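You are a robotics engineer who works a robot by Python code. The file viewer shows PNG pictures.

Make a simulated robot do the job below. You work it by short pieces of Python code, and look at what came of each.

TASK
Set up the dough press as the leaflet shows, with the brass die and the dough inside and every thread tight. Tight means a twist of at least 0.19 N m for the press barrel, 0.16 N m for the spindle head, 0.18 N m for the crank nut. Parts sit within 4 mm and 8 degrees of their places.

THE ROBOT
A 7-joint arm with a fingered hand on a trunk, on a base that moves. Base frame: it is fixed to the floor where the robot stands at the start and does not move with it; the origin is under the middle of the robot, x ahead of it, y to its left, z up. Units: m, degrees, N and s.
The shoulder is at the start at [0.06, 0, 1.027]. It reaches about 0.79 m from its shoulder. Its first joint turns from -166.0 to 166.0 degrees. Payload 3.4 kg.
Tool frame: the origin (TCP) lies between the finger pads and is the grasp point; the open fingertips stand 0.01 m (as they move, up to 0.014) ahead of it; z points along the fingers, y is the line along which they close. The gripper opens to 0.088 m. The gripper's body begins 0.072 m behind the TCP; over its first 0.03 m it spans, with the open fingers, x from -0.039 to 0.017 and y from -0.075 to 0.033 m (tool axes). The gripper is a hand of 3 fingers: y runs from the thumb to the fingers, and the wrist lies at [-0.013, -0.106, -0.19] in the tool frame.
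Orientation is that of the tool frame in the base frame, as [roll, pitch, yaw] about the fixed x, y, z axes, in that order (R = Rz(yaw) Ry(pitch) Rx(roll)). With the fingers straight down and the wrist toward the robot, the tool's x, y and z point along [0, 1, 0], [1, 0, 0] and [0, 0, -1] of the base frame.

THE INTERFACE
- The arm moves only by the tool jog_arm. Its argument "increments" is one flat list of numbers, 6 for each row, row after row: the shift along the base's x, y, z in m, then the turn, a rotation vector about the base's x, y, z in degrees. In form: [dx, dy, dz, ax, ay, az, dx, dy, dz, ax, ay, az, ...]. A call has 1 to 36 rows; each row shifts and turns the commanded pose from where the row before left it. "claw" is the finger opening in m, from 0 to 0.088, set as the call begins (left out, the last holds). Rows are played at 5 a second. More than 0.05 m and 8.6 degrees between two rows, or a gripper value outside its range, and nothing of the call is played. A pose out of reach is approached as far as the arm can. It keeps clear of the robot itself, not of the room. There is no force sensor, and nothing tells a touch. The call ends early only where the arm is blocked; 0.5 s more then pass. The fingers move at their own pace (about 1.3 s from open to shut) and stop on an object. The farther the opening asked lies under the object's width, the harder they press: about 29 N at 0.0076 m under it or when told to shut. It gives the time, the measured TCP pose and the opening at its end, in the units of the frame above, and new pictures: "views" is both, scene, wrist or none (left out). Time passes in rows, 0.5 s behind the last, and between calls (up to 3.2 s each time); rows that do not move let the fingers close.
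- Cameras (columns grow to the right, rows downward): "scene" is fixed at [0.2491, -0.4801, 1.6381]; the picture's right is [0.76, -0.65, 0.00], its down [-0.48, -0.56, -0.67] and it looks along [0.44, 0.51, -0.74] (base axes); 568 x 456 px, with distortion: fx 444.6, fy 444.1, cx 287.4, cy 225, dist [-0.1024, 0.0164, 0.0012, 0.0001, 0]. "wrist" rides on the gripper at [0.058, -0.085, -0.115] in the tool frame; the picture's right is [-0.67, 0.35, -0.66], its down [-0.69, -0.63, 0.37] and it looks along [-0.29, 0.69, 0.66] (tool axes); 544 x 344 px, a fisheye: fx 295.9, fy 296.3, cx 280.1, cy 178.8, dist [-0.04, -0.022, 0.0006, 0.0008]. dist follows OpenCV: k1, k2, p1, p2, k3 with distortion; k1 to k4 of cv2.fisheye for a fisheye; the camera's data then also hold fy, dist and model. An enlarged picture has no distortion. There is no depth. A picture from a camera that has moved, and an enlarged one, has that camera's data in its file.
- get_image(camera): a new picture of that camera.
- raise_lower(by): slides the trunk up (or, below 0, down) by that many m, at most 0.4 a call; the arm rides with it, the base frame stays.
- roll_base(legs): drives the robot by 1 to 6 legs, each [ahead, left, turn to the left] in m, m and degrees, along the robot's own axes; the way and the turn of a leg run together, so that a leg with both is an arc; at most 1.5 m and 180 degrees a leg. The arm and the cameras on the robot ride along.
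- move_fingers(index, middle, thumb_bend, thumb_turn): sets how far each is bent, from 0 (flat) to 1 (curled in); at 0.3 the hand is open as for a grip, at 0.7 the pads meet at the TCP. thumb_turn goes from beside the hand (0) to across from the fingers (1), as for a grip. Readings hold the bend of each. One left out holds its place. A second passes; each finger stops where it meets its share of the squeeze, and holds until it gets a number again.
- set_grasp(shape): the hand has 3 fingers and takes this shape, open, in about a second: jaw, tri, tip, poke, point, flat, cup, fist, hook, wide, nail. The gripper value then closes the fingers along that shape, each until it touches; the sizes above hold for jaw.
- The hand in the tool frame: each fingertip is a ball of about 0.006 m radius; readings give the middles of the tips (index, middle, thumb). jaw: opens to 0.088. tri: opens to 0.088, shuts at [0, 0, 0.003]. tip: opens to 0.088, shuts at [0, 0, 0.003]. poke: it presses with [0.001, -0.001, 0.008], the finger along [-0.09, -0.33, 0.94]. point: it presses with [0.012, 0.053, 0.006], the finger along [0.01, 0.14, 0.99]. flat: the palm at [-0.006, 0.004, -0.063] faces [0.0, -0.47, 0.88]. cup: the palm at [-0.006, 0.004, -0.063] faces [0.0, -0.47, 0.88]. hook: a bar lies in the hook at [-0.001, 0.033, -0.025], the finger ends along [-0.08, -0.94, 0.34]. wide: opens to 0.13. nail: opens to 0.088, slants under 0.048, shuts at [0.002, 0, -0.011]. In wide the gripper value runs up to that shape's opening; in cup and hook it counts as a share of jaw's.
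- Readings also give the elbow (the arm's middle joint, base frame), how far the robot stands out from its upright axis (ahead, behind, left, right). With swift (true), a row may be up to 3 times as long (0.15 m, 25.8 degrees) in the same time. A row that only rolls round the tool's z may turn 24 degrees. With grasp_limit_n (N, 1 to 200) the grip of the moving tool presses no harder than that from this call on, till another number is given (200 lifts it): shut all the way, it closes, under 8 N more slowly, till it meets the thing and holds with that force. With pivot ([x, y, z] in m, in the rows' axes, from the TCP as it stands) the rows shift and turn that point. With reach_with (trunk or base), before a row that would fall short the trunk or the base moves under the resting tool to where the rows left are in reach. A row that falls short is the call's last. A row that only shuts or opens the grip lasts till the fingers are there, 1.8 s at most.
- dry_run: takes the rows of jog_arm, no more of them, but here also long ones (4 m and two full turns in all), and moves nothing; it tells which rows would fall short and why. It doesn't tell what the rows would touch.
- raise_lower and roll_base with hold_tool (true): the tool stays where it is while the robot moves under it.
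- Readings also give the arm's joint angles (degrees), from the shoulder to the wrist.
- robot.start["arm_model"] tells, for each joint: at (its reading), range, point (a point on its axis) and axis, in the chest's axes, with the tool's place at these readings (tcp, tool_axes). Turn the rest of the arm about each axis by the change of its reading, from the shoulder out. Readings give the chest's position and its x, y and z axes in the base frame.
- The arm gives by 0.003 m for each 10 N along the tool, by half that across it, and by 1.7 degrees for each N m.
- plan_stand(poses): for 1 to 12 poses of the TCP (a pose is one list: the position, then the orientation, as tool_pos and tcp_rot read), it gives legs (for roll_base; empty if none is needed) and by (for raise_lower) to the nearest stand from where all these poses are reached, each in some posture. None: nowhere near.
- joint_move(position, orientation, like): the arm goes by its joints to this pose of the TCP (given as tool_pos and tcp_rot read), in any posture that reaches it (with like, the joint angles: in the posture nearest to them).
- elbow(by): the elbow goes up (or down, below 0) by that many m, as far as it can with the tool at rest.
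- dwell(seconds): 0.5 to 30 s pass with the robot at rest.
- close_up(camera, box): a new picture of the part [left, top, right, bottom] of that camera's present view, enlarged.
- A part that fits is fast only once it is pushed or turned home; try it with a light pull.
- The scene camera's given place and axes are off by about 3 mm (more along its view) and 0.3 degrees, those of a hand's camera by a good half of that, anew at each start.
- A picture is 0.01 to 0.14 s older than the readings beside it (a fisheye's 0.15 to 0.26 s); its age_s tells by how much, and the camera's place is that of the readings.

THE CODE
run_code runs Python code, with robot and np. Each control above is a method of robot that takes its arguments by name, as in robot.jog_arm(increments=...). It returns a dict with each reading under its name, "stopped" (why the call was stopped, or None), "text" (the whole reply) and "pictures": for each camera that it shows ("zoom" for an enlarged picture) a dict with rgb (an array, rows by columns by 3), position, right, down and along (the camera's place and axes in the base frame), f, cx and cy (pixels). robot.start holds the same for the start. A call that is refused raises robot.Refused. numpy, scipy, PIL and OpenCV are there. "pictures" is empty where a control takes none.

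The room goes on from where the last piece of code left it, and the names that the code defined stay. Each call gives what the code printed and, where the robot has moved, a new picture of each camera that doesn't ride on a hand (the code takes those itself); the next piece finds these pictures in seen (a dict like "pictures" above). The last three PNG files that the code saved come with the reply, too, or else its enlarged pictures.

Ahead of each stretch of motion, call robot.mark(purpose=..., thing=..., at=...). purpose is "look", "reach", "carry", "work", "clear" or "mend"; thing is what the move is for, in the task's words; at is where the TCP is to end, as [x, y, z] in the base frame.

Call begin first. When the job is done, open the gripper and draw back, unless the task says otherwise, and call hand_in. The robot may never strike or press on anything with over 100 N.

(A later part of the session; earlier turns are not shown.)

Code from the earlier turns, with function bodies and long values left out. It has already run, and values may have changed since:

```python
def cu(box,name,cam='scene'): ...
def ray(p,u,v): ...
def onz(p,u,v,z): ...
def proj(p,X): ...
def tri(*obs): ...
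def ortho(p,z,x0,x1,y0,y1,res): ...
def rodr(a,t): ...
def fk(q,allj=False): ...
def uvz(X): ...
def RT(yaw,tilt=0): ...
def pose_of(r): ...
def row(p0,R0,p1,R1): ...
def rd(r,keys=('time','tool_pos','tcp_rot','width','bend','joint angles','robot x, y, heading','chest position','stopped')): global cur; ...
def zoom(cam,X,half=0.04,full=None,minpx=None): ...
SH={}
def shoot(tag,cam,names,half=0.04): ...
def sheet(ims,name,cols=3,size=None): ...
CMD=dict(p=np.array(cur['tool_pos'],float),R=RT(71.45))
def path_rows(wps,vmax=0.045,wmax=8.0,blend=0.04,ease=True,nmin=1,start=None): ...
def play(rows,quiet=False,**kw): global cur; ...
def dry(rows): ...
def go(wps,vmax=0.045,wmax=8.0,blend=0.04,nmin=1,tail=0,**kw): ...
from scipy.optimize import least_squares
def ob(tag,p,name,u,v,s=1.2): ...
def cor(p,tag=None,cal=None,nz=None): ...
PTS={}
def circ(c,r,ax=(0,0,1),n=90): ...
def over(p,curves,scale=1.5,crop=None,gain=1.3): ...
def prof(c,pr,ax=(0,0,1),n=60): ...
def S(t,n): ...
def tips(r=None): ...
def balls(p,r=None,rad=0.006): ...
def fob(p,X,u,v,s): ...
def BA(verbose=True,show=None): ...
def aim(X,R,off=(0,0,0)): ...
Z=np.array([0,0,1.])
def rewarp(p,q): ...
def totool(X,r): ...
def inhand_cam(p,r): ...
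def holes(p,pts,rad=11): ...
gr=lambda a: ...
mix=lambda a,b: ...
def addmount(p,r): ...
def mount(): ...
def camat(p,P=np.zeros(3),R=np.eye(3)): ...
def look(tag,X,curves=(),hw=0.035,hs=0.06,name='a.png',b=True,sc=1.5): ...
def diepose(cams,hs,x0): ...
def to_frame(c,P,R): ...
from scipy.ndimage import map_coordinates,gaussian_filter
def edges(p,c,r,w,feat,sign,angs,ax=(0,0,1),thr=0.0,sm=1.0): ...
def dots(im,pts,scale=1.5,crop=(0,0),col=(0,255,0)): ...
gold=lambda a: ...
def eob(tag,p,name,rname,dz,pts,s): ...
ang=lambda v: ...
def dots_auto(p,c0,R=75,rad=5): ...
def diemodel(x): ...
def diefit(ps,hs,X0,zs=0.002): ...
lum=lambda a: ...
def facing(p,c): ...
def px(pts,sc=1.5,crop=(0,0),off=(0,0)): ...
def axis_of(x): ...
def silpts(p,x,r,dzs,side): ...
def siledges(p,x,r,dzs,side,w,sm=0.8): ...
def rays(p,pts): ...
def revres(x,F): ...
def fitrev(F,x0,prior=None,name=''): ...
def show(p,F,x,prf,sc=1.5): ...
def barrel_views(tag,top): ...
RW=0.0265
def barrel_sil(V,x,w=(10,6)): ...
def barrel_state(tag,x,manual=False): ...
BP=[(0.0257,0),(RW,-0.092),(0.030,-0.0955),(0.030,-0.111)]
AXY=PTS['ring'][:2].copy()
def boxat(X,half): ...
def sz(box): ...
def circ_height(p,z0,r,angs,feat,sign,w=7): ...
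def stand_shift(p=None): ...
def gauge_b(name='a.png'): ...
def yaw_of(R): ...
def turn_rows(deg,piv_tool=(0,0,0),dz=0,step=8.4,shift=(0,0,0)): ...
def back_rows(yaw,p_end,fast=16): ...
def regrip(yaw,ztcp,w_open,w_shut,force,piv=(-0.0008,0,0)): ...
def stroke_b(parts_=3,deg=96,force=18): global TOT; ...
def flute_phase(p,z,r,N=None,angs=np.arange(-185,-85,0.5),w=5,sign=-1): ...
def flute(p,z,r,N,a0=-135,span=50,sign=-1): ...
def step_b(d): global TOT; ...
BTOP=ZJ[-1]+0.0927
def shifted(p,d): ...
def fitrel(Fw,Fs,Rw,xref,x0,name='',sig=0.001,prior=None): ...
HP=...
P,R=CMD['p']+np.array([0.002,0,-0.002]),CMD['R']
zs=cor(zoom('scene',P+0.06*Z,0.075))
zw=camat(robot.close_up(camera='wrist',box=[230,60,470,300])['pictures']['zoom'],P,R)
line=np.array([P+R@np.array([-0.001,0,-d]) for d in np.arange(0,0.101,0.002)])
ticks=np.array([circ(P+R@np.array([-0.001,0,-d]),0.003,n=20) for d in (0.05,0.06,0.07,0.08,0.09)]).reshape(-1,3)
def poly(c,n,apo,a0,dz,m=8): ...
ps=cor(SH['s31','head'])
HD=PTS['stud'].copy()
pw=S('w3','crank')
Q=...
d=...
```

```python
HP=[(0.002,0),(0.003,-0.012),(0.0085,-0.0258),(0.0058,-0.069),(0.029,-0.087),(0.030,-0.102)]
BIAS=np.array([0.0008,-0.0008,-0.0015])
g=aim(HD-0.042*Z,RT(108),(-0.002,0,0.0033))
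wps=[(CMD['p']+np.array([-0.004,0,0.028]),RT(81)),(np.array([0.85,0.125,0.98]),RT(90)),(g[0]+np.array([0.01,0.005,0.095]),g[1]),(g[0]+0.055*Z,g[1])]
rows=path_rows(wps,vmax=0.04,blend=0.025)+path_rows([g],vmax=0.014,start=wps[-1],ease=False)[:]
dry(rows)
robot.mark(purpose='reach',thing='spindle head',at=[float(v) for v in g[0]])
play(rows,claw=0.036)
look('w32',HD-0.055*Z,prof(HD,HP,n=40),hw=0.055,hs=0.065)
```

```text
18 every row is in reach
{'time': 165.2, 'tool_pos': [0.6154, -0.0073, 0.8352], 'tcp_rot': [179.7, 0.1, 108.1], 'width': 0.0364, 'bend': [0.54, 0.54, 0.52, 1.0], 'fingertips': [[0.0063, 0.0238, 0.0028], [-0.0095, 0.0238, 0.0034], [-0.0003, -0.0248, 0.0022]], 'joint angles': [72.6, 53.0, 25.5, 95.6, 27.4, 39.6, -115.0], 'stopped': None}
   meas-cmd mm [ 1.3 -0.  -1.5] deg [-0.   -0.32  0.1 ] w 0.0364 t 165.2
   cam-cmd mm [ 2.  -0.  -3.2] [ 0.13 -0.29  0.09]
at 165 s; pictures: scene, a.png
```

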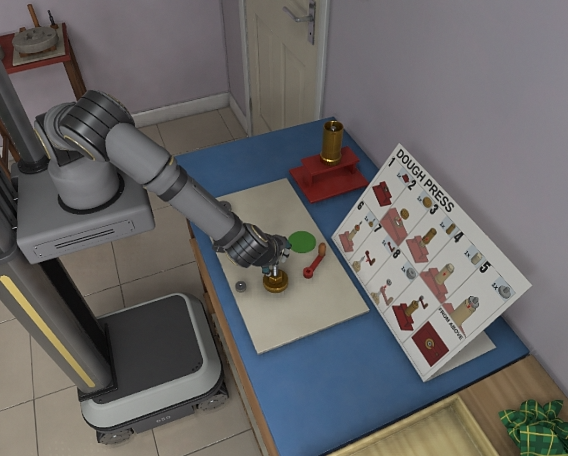

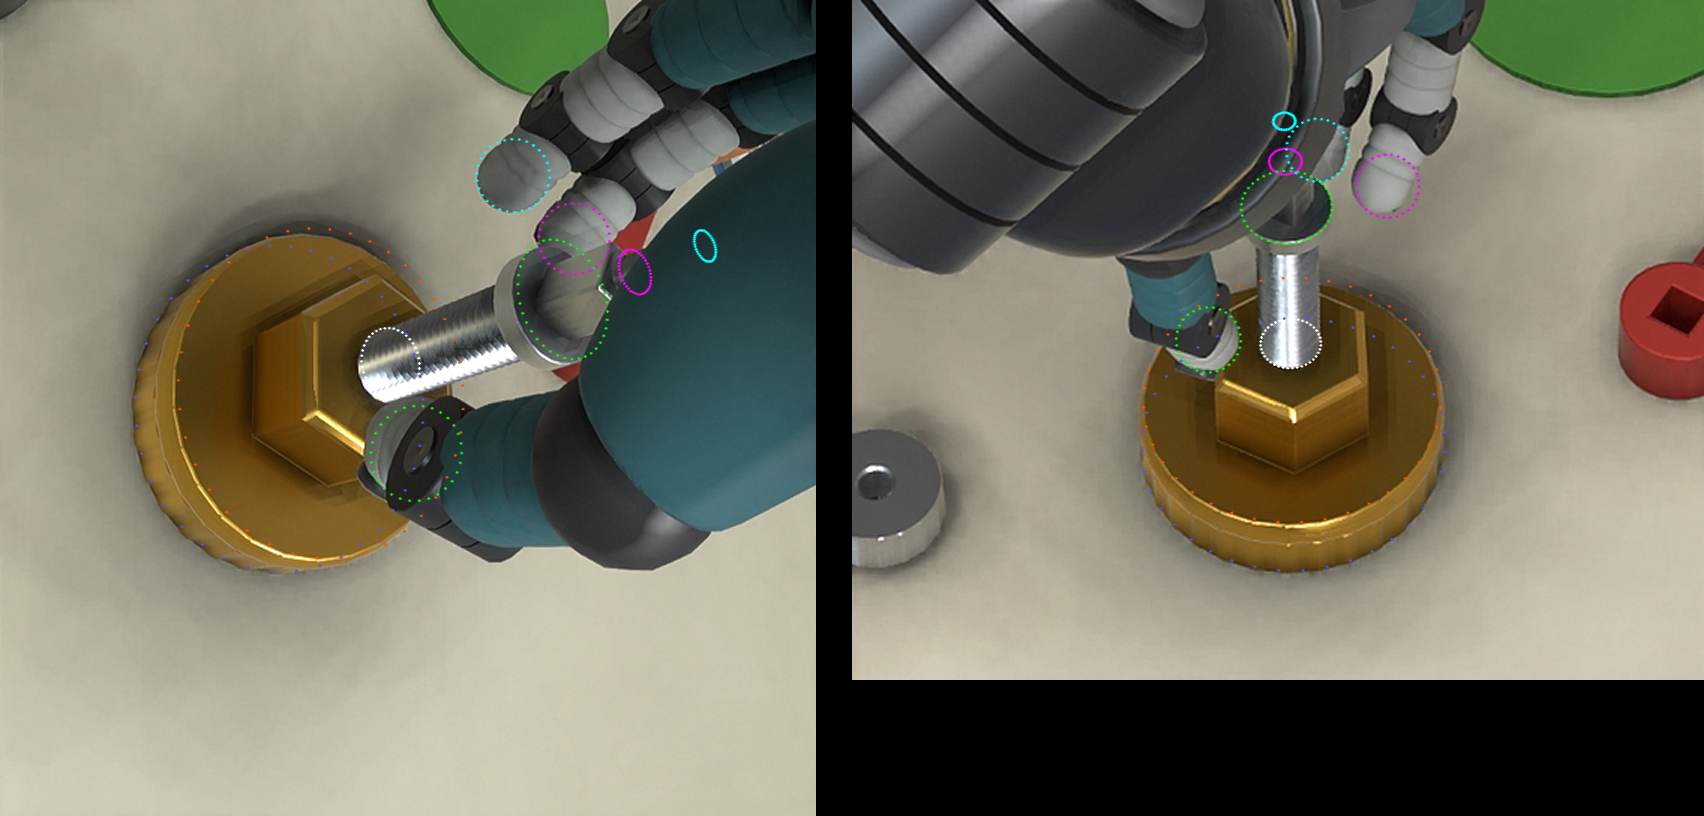

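```python
SH['w32','crank']=zoom('wrist',PTS['crank'],0.03,SH['w32','full']);SH['w32','nut']=zoom('wrist',PTS['nut'],0.025,SH['w32','full'])
play([[0]*6],claw=0.0,grasp_limit_n=14)
look('w33',HD-0.055*Z,prof(HD,HP,n=40),hw=0.055,hs=0.065)
```

```text
{'time': 167.2, 'tool_pos': [0.6154, -0.0069, 0.8351], 'tcp_rot': [179.8, 0.2, 108.1], 'width': 0.0023, 'bend': [0.71, 0.7, 0.65, 1.0], 'fingertips': [[0.0061, -0.0011, 0.0021], [-0.0099, 0.0066, 0.0023], [0.0014, -0.011, 0.0024]], 'joint angles': [72.6, 52.9, 25.5, 95.8, 27.4, 39.5, -115.0], 'stopped': None}
   meas-cmd mm [ 1.3  0.4 -1.6] deg [-0.13 -0.25  0.1 ] w 0.0023 t 167.2
   cam-cmd mm [ 2.1  0.5 -3.1] [ 0.06 -0.25  0.08]
at 167 s; pictures: scene, a.png
```

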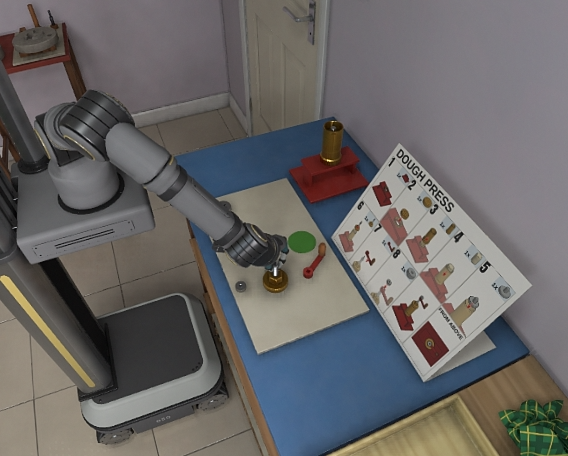

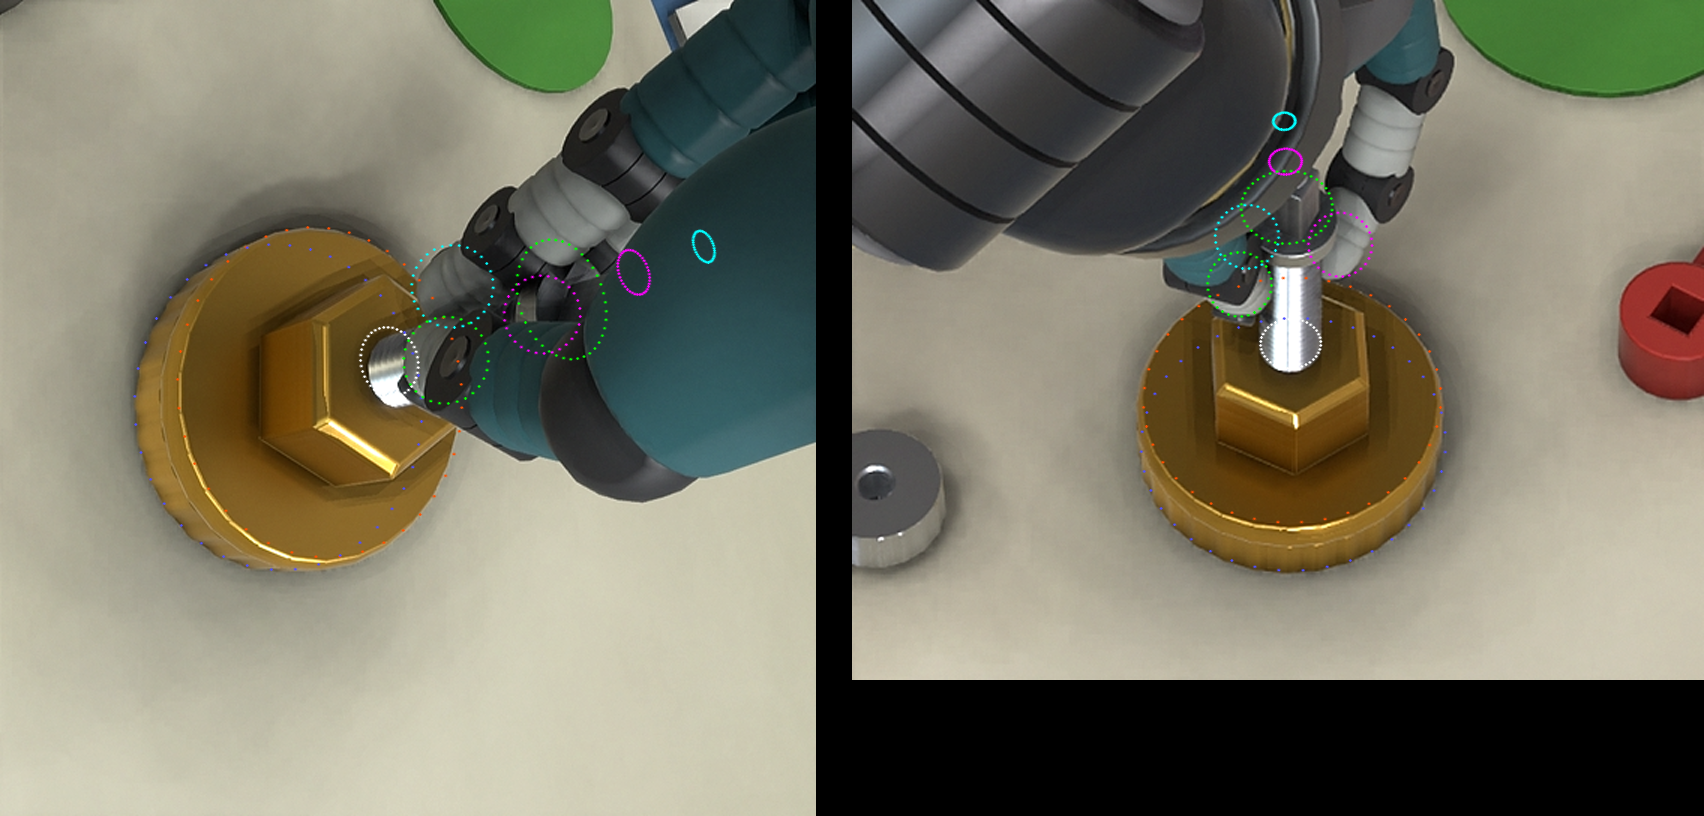

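```python
robot.mark(purpose='mend',thing='spindle head',at=[float(HD[0]),float(HD[1]),0.803])
play([[0]*6],claw=0.048,quiet=True)
BIAS=np.array([0.0013,0.0,-0.002])
g=aim(HD-0.0742*Z,RT(112.7),(-0.002,0,0.0030))
go([g],vmax=0.008)
look('w34',HD-0.075*Z,prof(HD,HP,n=40)+[poly(HD,6,0.015,22.7,-0.087)],hw=0.045,hs=0.055)
```

```text
meas-cmd mm [ 1.3  0.2 -1.7] deg [-0.   -0.32  0.1 ] w 0.0478 t 168.8
{'time': 170.6, 'tool_pos': [0.6134, -0.0087, 0.8023], 'tcp_rot': [179.8, 0.1, 112.7], 'width': 0.048, 'bend': [0.48, 0.48, 0.48, 1.0], 'fingertips': [[0.004, 0.0303, 0.0027], [-0.0101, 0.0303, 0.0034], [0.0, -0.0312, 0.0013]], 'joint angles': [71.3, 59.3, 24.4, 90.6, 24.5, 41.1, -118.3], 'stopped': None}
   meas-cmd mm [-0.1 -0.6 -2.4] deg [-0.02 -0.22  0.  ] w 0.048 t 170.6
   cam-cmd mm [-0.2 -0.6 -0. ] [ 0.01 -0.16  0.13]
at 171 s; pictures: scene, a.png
```

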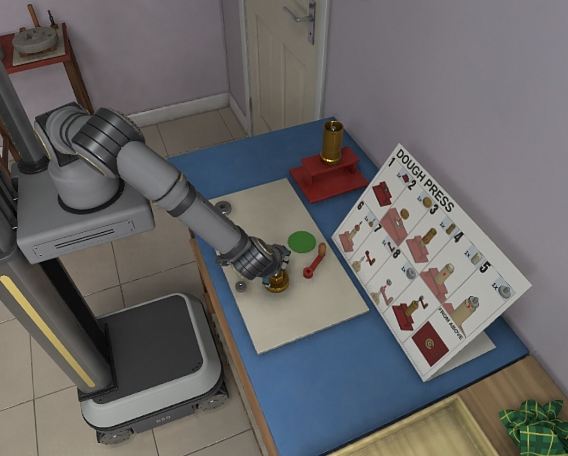

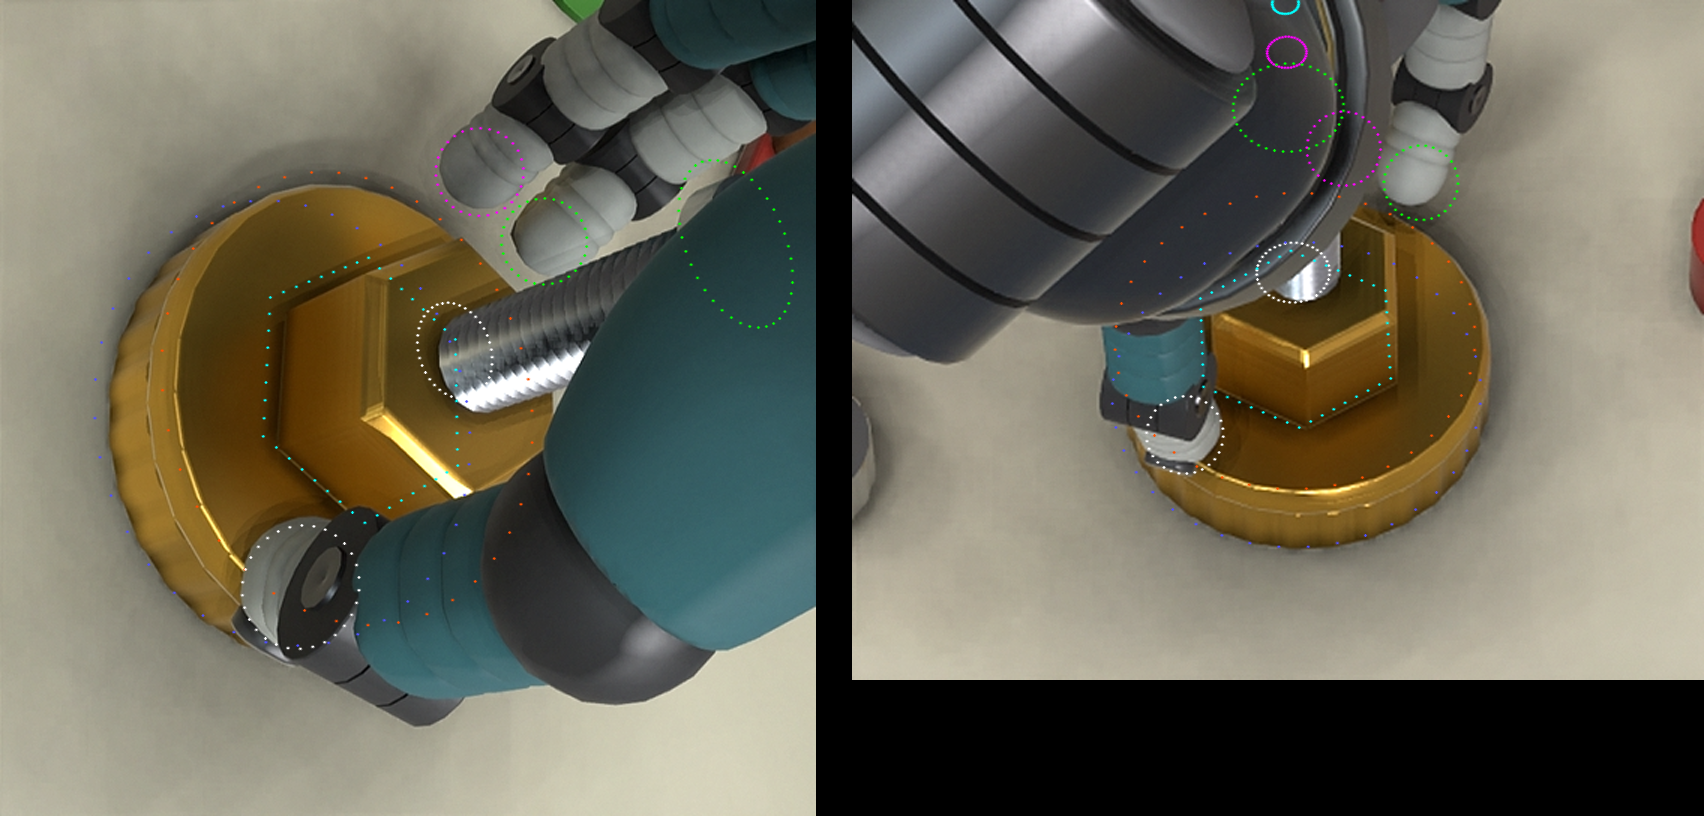

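```python
def hexfit(obs,c0,a0,z=None):
    """obs: (picture,(u,v),corner radius,dz)"""
    def f(x):
        o=[]
        for p,uv,r,dz in obs:
            A=x[3]+np.radians(30+60*np.arange(6));q=proj(p,x[:3]+np.c_[r*np.cos(A),r*np.sin(A),np.full(6,dz)]);o+=list(q[np.linalg.norm(q-uv,axis=1).argmin()]-uv)
        return np.r_[o,(x[2]-c0[2])/(z or 1)]
    s=least_squares(f,np.r_[c0,np.radians(a0)],x_scale=[1e-3]*3+[.02]);print('hex at',s.x[:3].round(4),'dir',np.degrees(s.x[3]).round(1),'rms',s.fun.std().round(2));return s.x
ps=cor(SH['w34','s']);Pn=CMD['p']+np.array([-0.0001,-0.0005,-0.0015]);pw=camat(SH['w34','w'],Pn,CMD['R'])
os_=[(ps,q,0.0173,-0.087) for q in px([(1309,429),(1398,384)],off=(852,0))]+[(ps,q,0.0173,-0.0705) for q in px([(1306,365),(1395,322),(1214,323)],off=(852,0))]
ow=[(pw,q,0.0173,-0.087) for q in px([(290,306),(278,440)])]+[(pw,q,0.0173,-0.0705) for q in px([(362,277),(362,419)])]
for o_ in (os_,ow):
    x=hexfit(o_,HD,22.7,0.0003);print('  in tool',((x[:3]-Pn)@CMD['R']).round(4))
```

```text
hex at [ 0.617  -0.0113  0.8739] dir 20.1 rms 1.59
  in tool [-0.0039  0.0023 -0.0707]
hex at [ 0.6155 -0.0124  0.8735] dir 21.2 rms 2.47
  in tool [-0.0043  0.0005 -0.0703]
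at 171 s; pictures: none, as the robot has not moved
```

```python
p1=CMD['p']+CMD['R']@np.array([-0.0021,0.0012,0.0005])
robot.mark(purpose='reach',thing='spindle head',at=[float(v) for v in p1])
play([row(CMD['p'],CMD['R'],p1,RT(111))],quiet=True)
play([[0]*6],claw=0.020,grasp_limit_n=18)
HD=np.array([0.6166,-0.0116,0.8739])
look('w35',HD-0.075*Z,prof(HD,HP,n=40)+[poly(HD,6,0.015,20.5,-0.087)],hw=0.045,hs=0.055)
```

```text
meas-cmd mm [ 1.5  0.2 -1. ] deg [-0.15 -0.17  0.4 ] w 0.048 t 171.4
{'time': 172.7, 'tool_pos': [0.6165, -0.0093, 0.8027], 'tcp_rot': [179.9, 0.1, 111.4], 'width': 0.0251, 'bend': [0.59, 0.58, 0.58, 1.0], 'fingertips': [[0.0058, 0.0176, 0.0028], [-0.0098, 0.0192, 0.0032], [0.0004, -0.0183, 0.001]], 'joint angles': [71.4, 59.3, 24.6, 90.9, 25.2, 40.0, -117.7], 'stopped': None}
   meas-cmd mm [ 1.1  0.3 -1.5] deg [-0.06 -0.13  0.4 ] w 0.0251 t 172.7
   cam-cmd mm [ 0.3 -0.1 -1.1] [-0.01 -0.2   0.34]
at 173 s; pictures: scene, a.png
```

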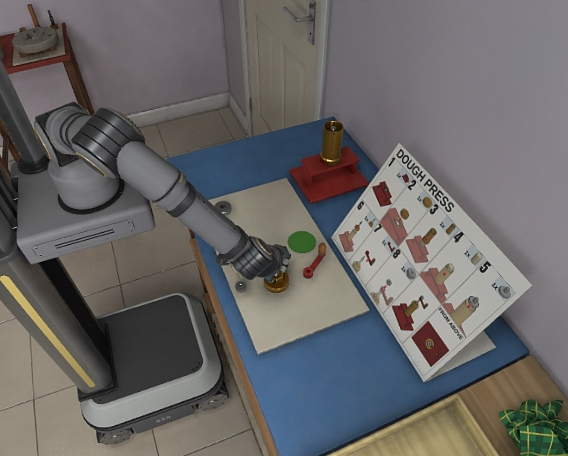

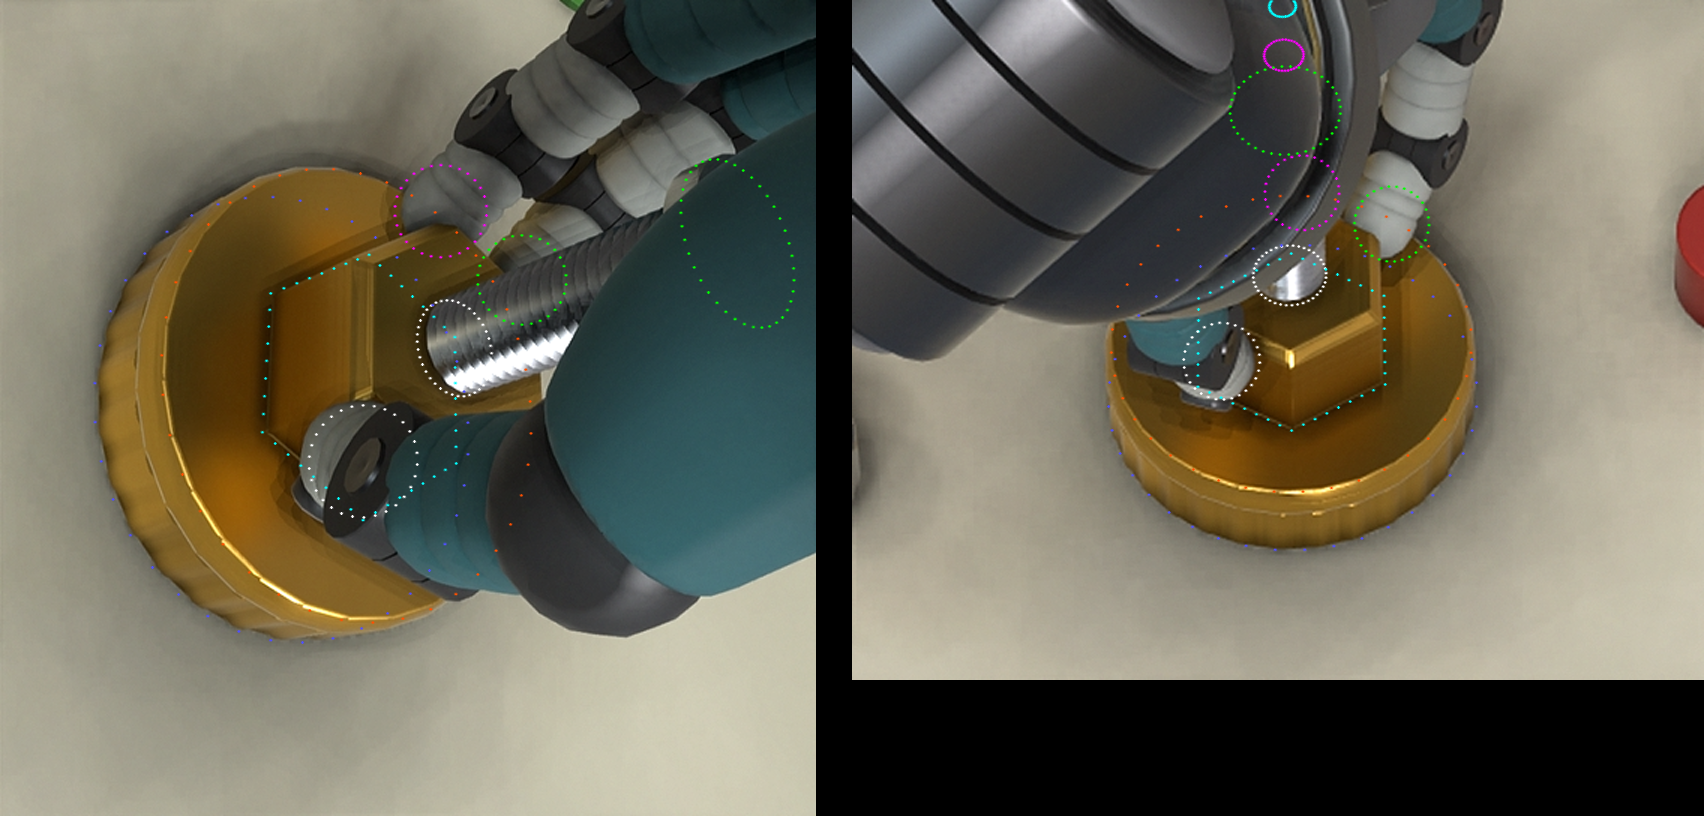

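```python
robot.mark(purpose='carry',thing='spindle head',at=[0.969,0.177,0.978])
go([(CMD['p']+0.025*Z,CMD['R'])],vmax=0.012)
look('w36',HD-0.05*Z,prof(HD+0.025*Z,HP,n=40)+[poly(HD+0.025*Z,6,0.015,20.5,-0.087)],hw=0.045,hs=0.055)
```

```text
{'time': 173.8, 'tool_pos': [0.6177, -0.0113, 0.8278], 'tcp_rot': [179.9, 0.1, 111.4], 'width': 0.0242, 'bend': [0.59, 0.58, 0.58, 1.0], 'fingertips': [[0.0058, 0.0176, 0.0028], [-0.0098, 0.0192, 0.0032], [0.0004, -0.0183, 0.001]], 'joint angles': [71.6, 55.3, 25.0, 92.4, 25.3, 42.0, -115.8], 'stopped': None}
   meas-cmd mm [ 2.3 -1.7 -1.4] deg [-0.06 -0.13  0.4 ] w 0.0242 t 173.8
   cam-cmd mm [ 1.1 -2.2 -0.8] [ 0.   -0.17  0.31]
at 174 s; pictures: scene, a.png
```

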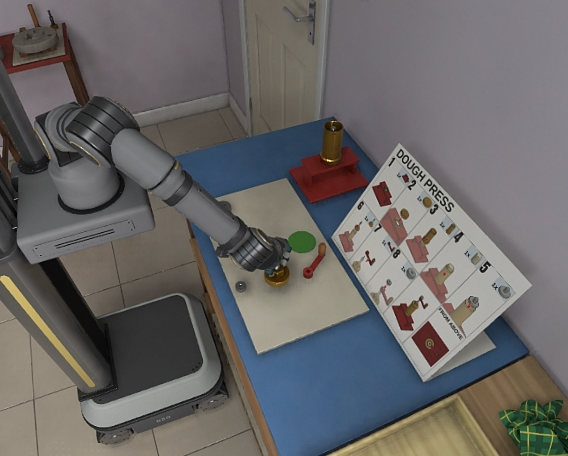

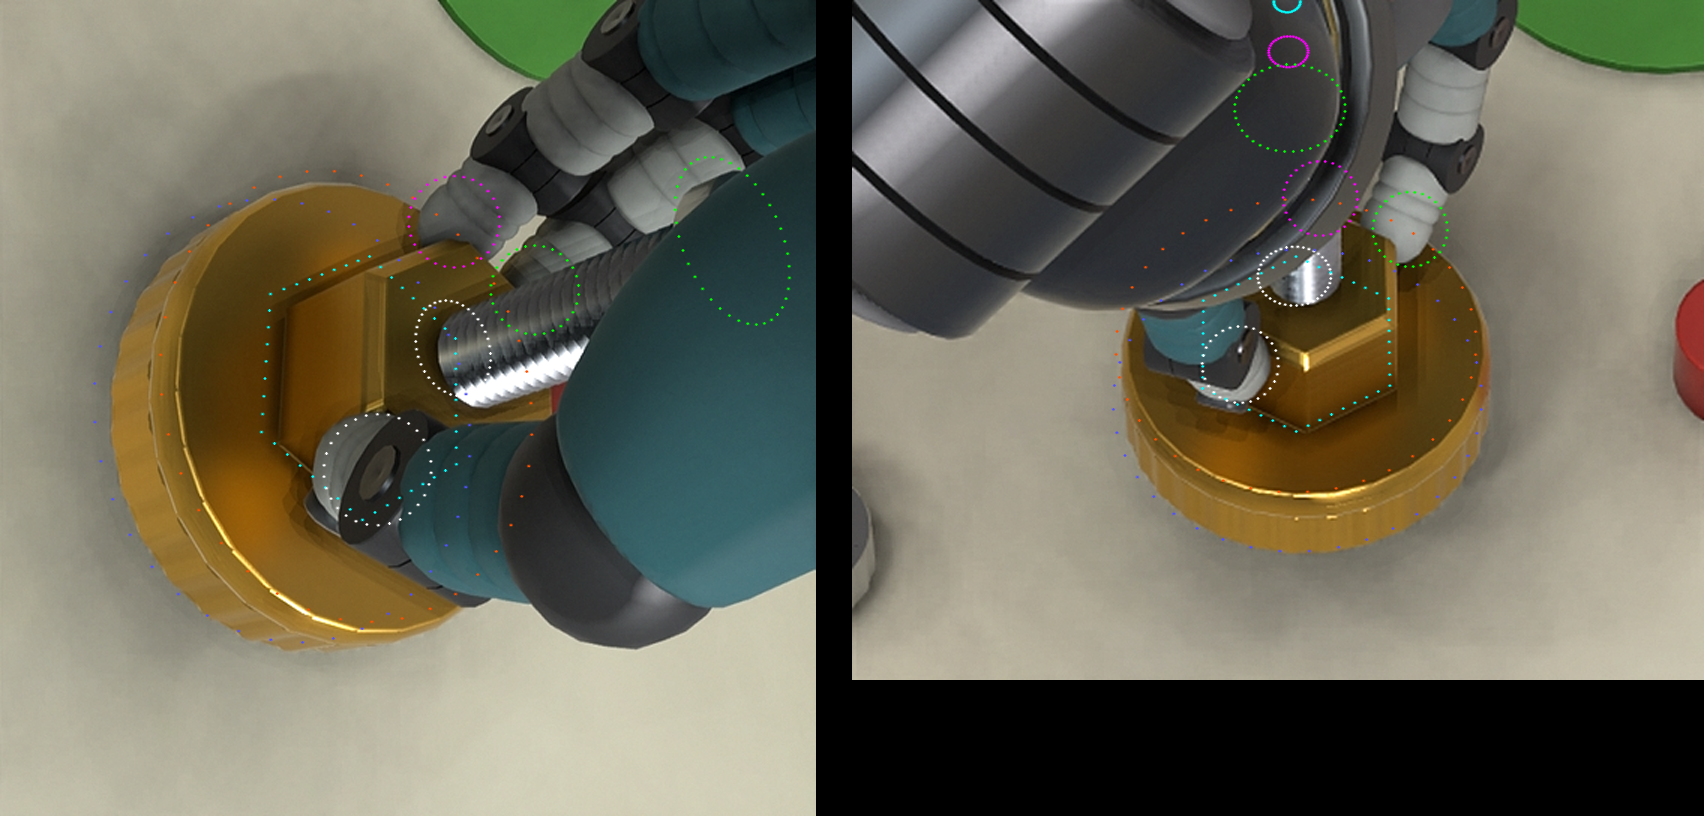

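```python
BIAS=np.array([0.002,-0.0003,-0.002])
g=aim(np.r_[AXY,BTOP+0.007],RT(74),(-0.002,-0.0005,0.031))
wps=[(CMD['p']+np.array([0.03,0.02,0.08]),RT(104)),(np.array([0.83,0.125,1.01]),RT(84)),(g[0]+0.02*Z,g[1]),g]
rows=path_rows(wps,vmax=0.034,blend=0.04);dry(rows+[[0,0,-0.01,0,0,0]]+[[0,0,0,0,0,-10]]*5+[[0,0,0,0,0,-6]]+[[0,0,0,0,0,12]]*8)
robot.mark(purpose='carry',thing='spindle head',at=[float(v) for v in g[0]-0.009*Z])
play(rows)
top=np.r_[AXY,BTOP+0.007+0.102]
look('w37',top-0.095*Z,prof(top,HP,n=50)+[poly(top,6,0.015,-16.6,-0.087)]+prof(np.r_[AXY,BTOP],BP[:1]),hw=0.055,hs=0.06,b=False)
```

```text
32 every row is in reach
{'time': 178.6, 'tool_pos': [0.9681, 0.1773, 0.9883], 'tcp_rot': [-179.9, 0.2, 74.0], 'width': 0.024, 'bend': [0.59, 0.58, 0.58, 1.0], 'fingertips': [[0.0058, 0.0176, 0.0028], [-0.0087, 0.0184, 0.0025], [0.0004, -0.0183, 0.001]], 'joint angles': [-3.2, 46.0, -4.0, 67.8, 7.1, 29.4, -6.1], 'stopped': None}
   meas-cmd mm [ 0.8 -0.2 -0.9] deg [-0.16  0.15 -0.  ] w 0.024 t 178.6
   cam-cmd mm [ 0.2  0.2 -1.7] [-0.11  0.09  0.05]
at 179 s; pictures: scene, a.png
```

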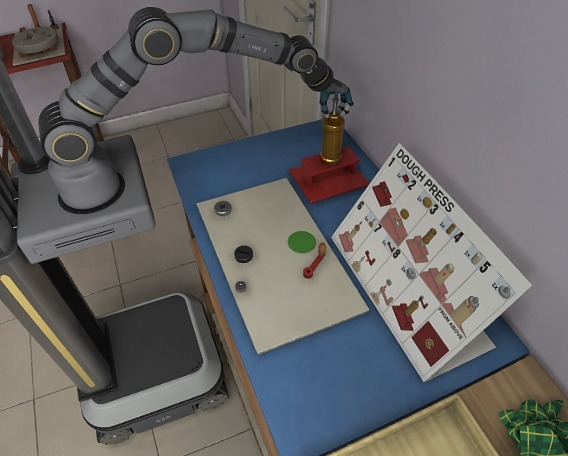

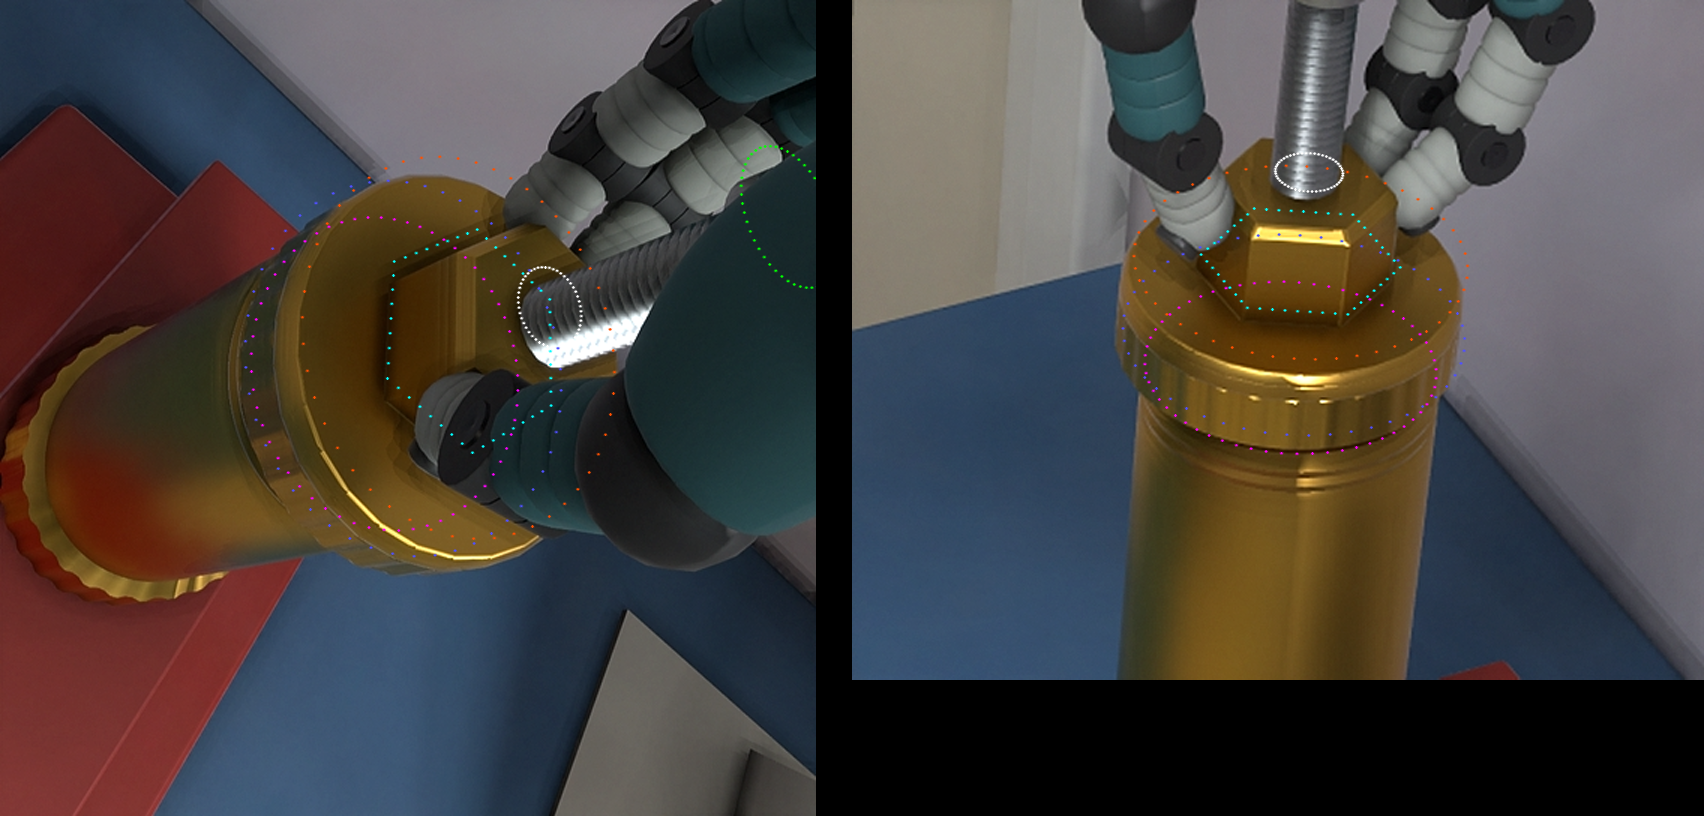

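```python
pw=cor(SH['w37','w']);ps=cor(SH['w37','s']);o=(852,0)
pt=cor(zoom('scene',top-0.035*Z,0.045));SH['w37','st']=pt
xh=np.r_[top+np.array([-0.002,-0.001,-0.001]),0,0]
def ridge(p,c,r,w,angs,ax=(0,0,1)):
    F=gaussian_filter(lum(p['rgb'].astype(float)),0.7);out=[]
    for a in np.radians(angs):
        e=np.array([np.cos(a),np.sin(a),0]);q=proj(p,c+r*e)[0];t=proj(p,c+r*(e+0.01*np.array([-e[1],e[0],0])))[0]-q;n=np.array([t[1],-t[0]]);n/=np.linalg.norm(n)
        s=np.arange(-w,w+.01,.25);P=q+s[:,None]*n;v=map_coordinates(F,[P[:,1],P[:,0]],order=3,prefilter=False);i=v.argmax()
        if 0<i<len(s)-1 and v[i]>np.median(v)+15: out.append(P[i])
    return np.array(out).reshape(-1,2)
Hw=ridge(pw,xh[:3]-0.0875*Z,0.029,9,np.arange(140,250,6));Hs=ridge(ps,xh[:3]-0.0875*Z,0.029,7,np.arange(-175,-95,6))
Fw=[(pw,'circ',0.029,-0.0875,Hw),(pw,'circ',0.029,-0.0875,px([(430,175),(380,184),(480,187)])),(pw,'circ',0.0058,-0.069,px([(521,320),(530,352),(555,368)]))]
Fs=[(ps,'circ',0.029,-0.0875,Hs),(ps,'sil',0.030,0,px([(1117,320),(1461,330)],off=o)),(ps,'circ',0.0058,-0.069,px([(1303,199)],off=o))]
for sd in (1,-1): Fs.append((pt,'sil',0.0058,0,siledges(pt,xh,0.0058,np.arange(-0.036,-0.056,-0.002),sd,12)))
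xr=np.r_[AXY,BTOP,0,0]
Rw=[(pw,'sil',RW,0,siledges(pw,xr,RW,np.arange(-0.02,-0.085,-0.006),sd,8)) for sd in (1,-1)]+[(pw,'circ',RW,-0.0927,px([(46,470),(70,535),(130,577),(62,405)]))]
y=fitrel(Fw,Fs,Rw,xr,xh);a=axis_of(y);print('cap bottom - mouth',(y[:3]-0.102*a-xr[:3]).round(4))
pw2=shifted(pw,y[5:]);im=over(pw2,prof(y[:3],HP,a))
for f in Fw+Rw: dots(im,f[4],col=(255,255,0))
sheet([im,show(ps,Fs,y,HP),show(pt,Fs,y,HP)],'a.png',2)
```

```text
at [0.9661 0.1732 1.0567] tilt [-0.13 -1.13] cam shift [0.1 0.6 0.2] sd [0.64 0.59 0.27] [0.43 0.41] res [0.02, -0.2, -0.39, -0.02, -0.01, -1.12, 0.04, 0.06, 0.05, 0.02, -0.3]
cap bottom - mouth [-0.002  -0.0003  0.0055]
at 179 s; pictures: a.png
```

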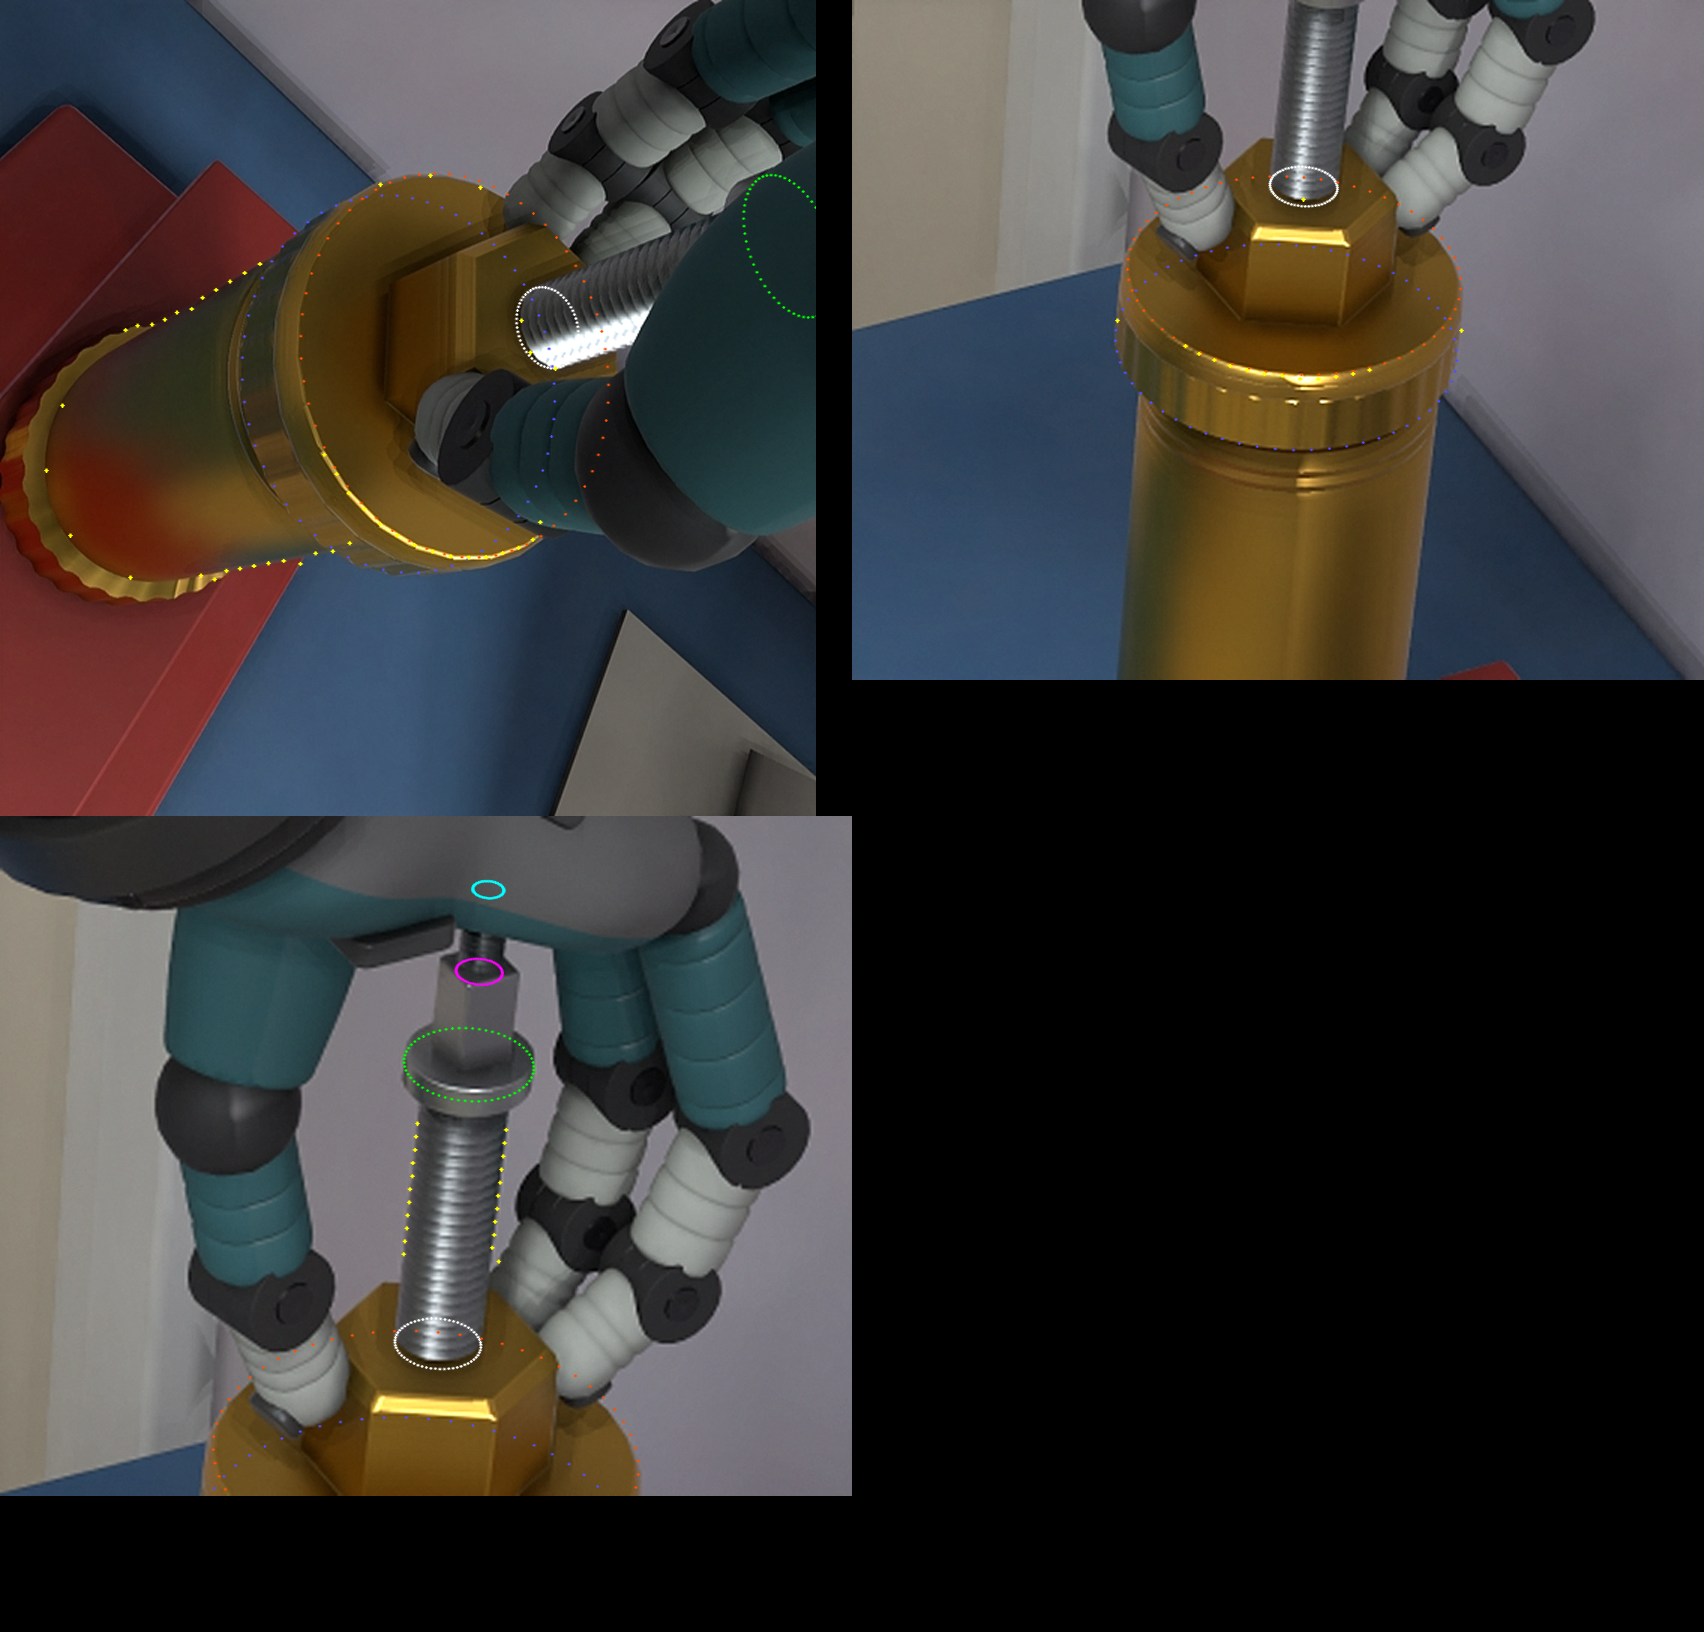

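```python
p1=CMD['p']+np.array([0.0016,0.0003,-0.003]);p2=p1-0.007*Z
robot.mark(purpose='carry',thing='spindle head',at=[float(v) for v in p2])
go([(p1,CMD['R']),(p2,CMD['R'])],vmax=0.003,blend=0.001)
top=np.r_[AXY,BTOP-0.002+0.102]
BOX_H=boxat(top-0.085*Z,0.04);ZH=[top[2]-0.0875]
def gauge_h(name='b.png',extra=()):
    p=sz(BOX_H);z=ZH[-1]
    for w in (7,4):
        e=ridge(p,np.r_[AXY,z],0.029,w,np.arange(-160,-108,2.5))
        z=least_squares(lambda z:revres(np.r_[AXY,z,0,0],[(p,'circ',0.029,0,e)])[0]/1e-4,[z],loss='cauchy',x_scale=1e-3).x[0]
    ZH.append(z);print('   cap z %.5f (change %.2f mm), bottom below rim %.1f mm'%(z,(z-ZH[-2])*1e3,(BTOP-(z-0.0145))*1e3))
    sheet([dots(over(p,list(extra)),e)],name,2);return p
p=gauge_h()
look('w38',top-0.095*Z,prof(top,HP,n=50)+[poly(top,6,0.015,-16.6,-0.087)],hw=0.055,hs=0.06,b=False)
```

```text
{'time': 180.5, 'tool_pos': [0.9709, 0.1769, 0.9795], 'tcp_rot': [180.0, 0.1, 73.9], 'width': 0.0242, 'bend': [0.59, 0.59, 0.58, 1.0], 'fingertips': [[0.0058, 0.0176, 0.0028], [-0.0085, 0.0177, 0.003], [0.0008, -0.0178, 0.0021]], 'joint angles': [-3.3, 47.2, -3.9, 67.4, 7.1, 28.5, -6.0], 'stopped': None}
   meas-cmd mm [ 2.  -0.9  0.3] deg [-0.1   0.03 -0.1 ] w 0.0242 t 180.5
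   cap z 0.96141 (change -0.33 mm), bottom below rim 2.3 mm
   cam-cmd mm [1.1 1.  0.1] [-0.11  0.04 -0.04]
at 181 s; pictures: scene, b.png, a.png
```

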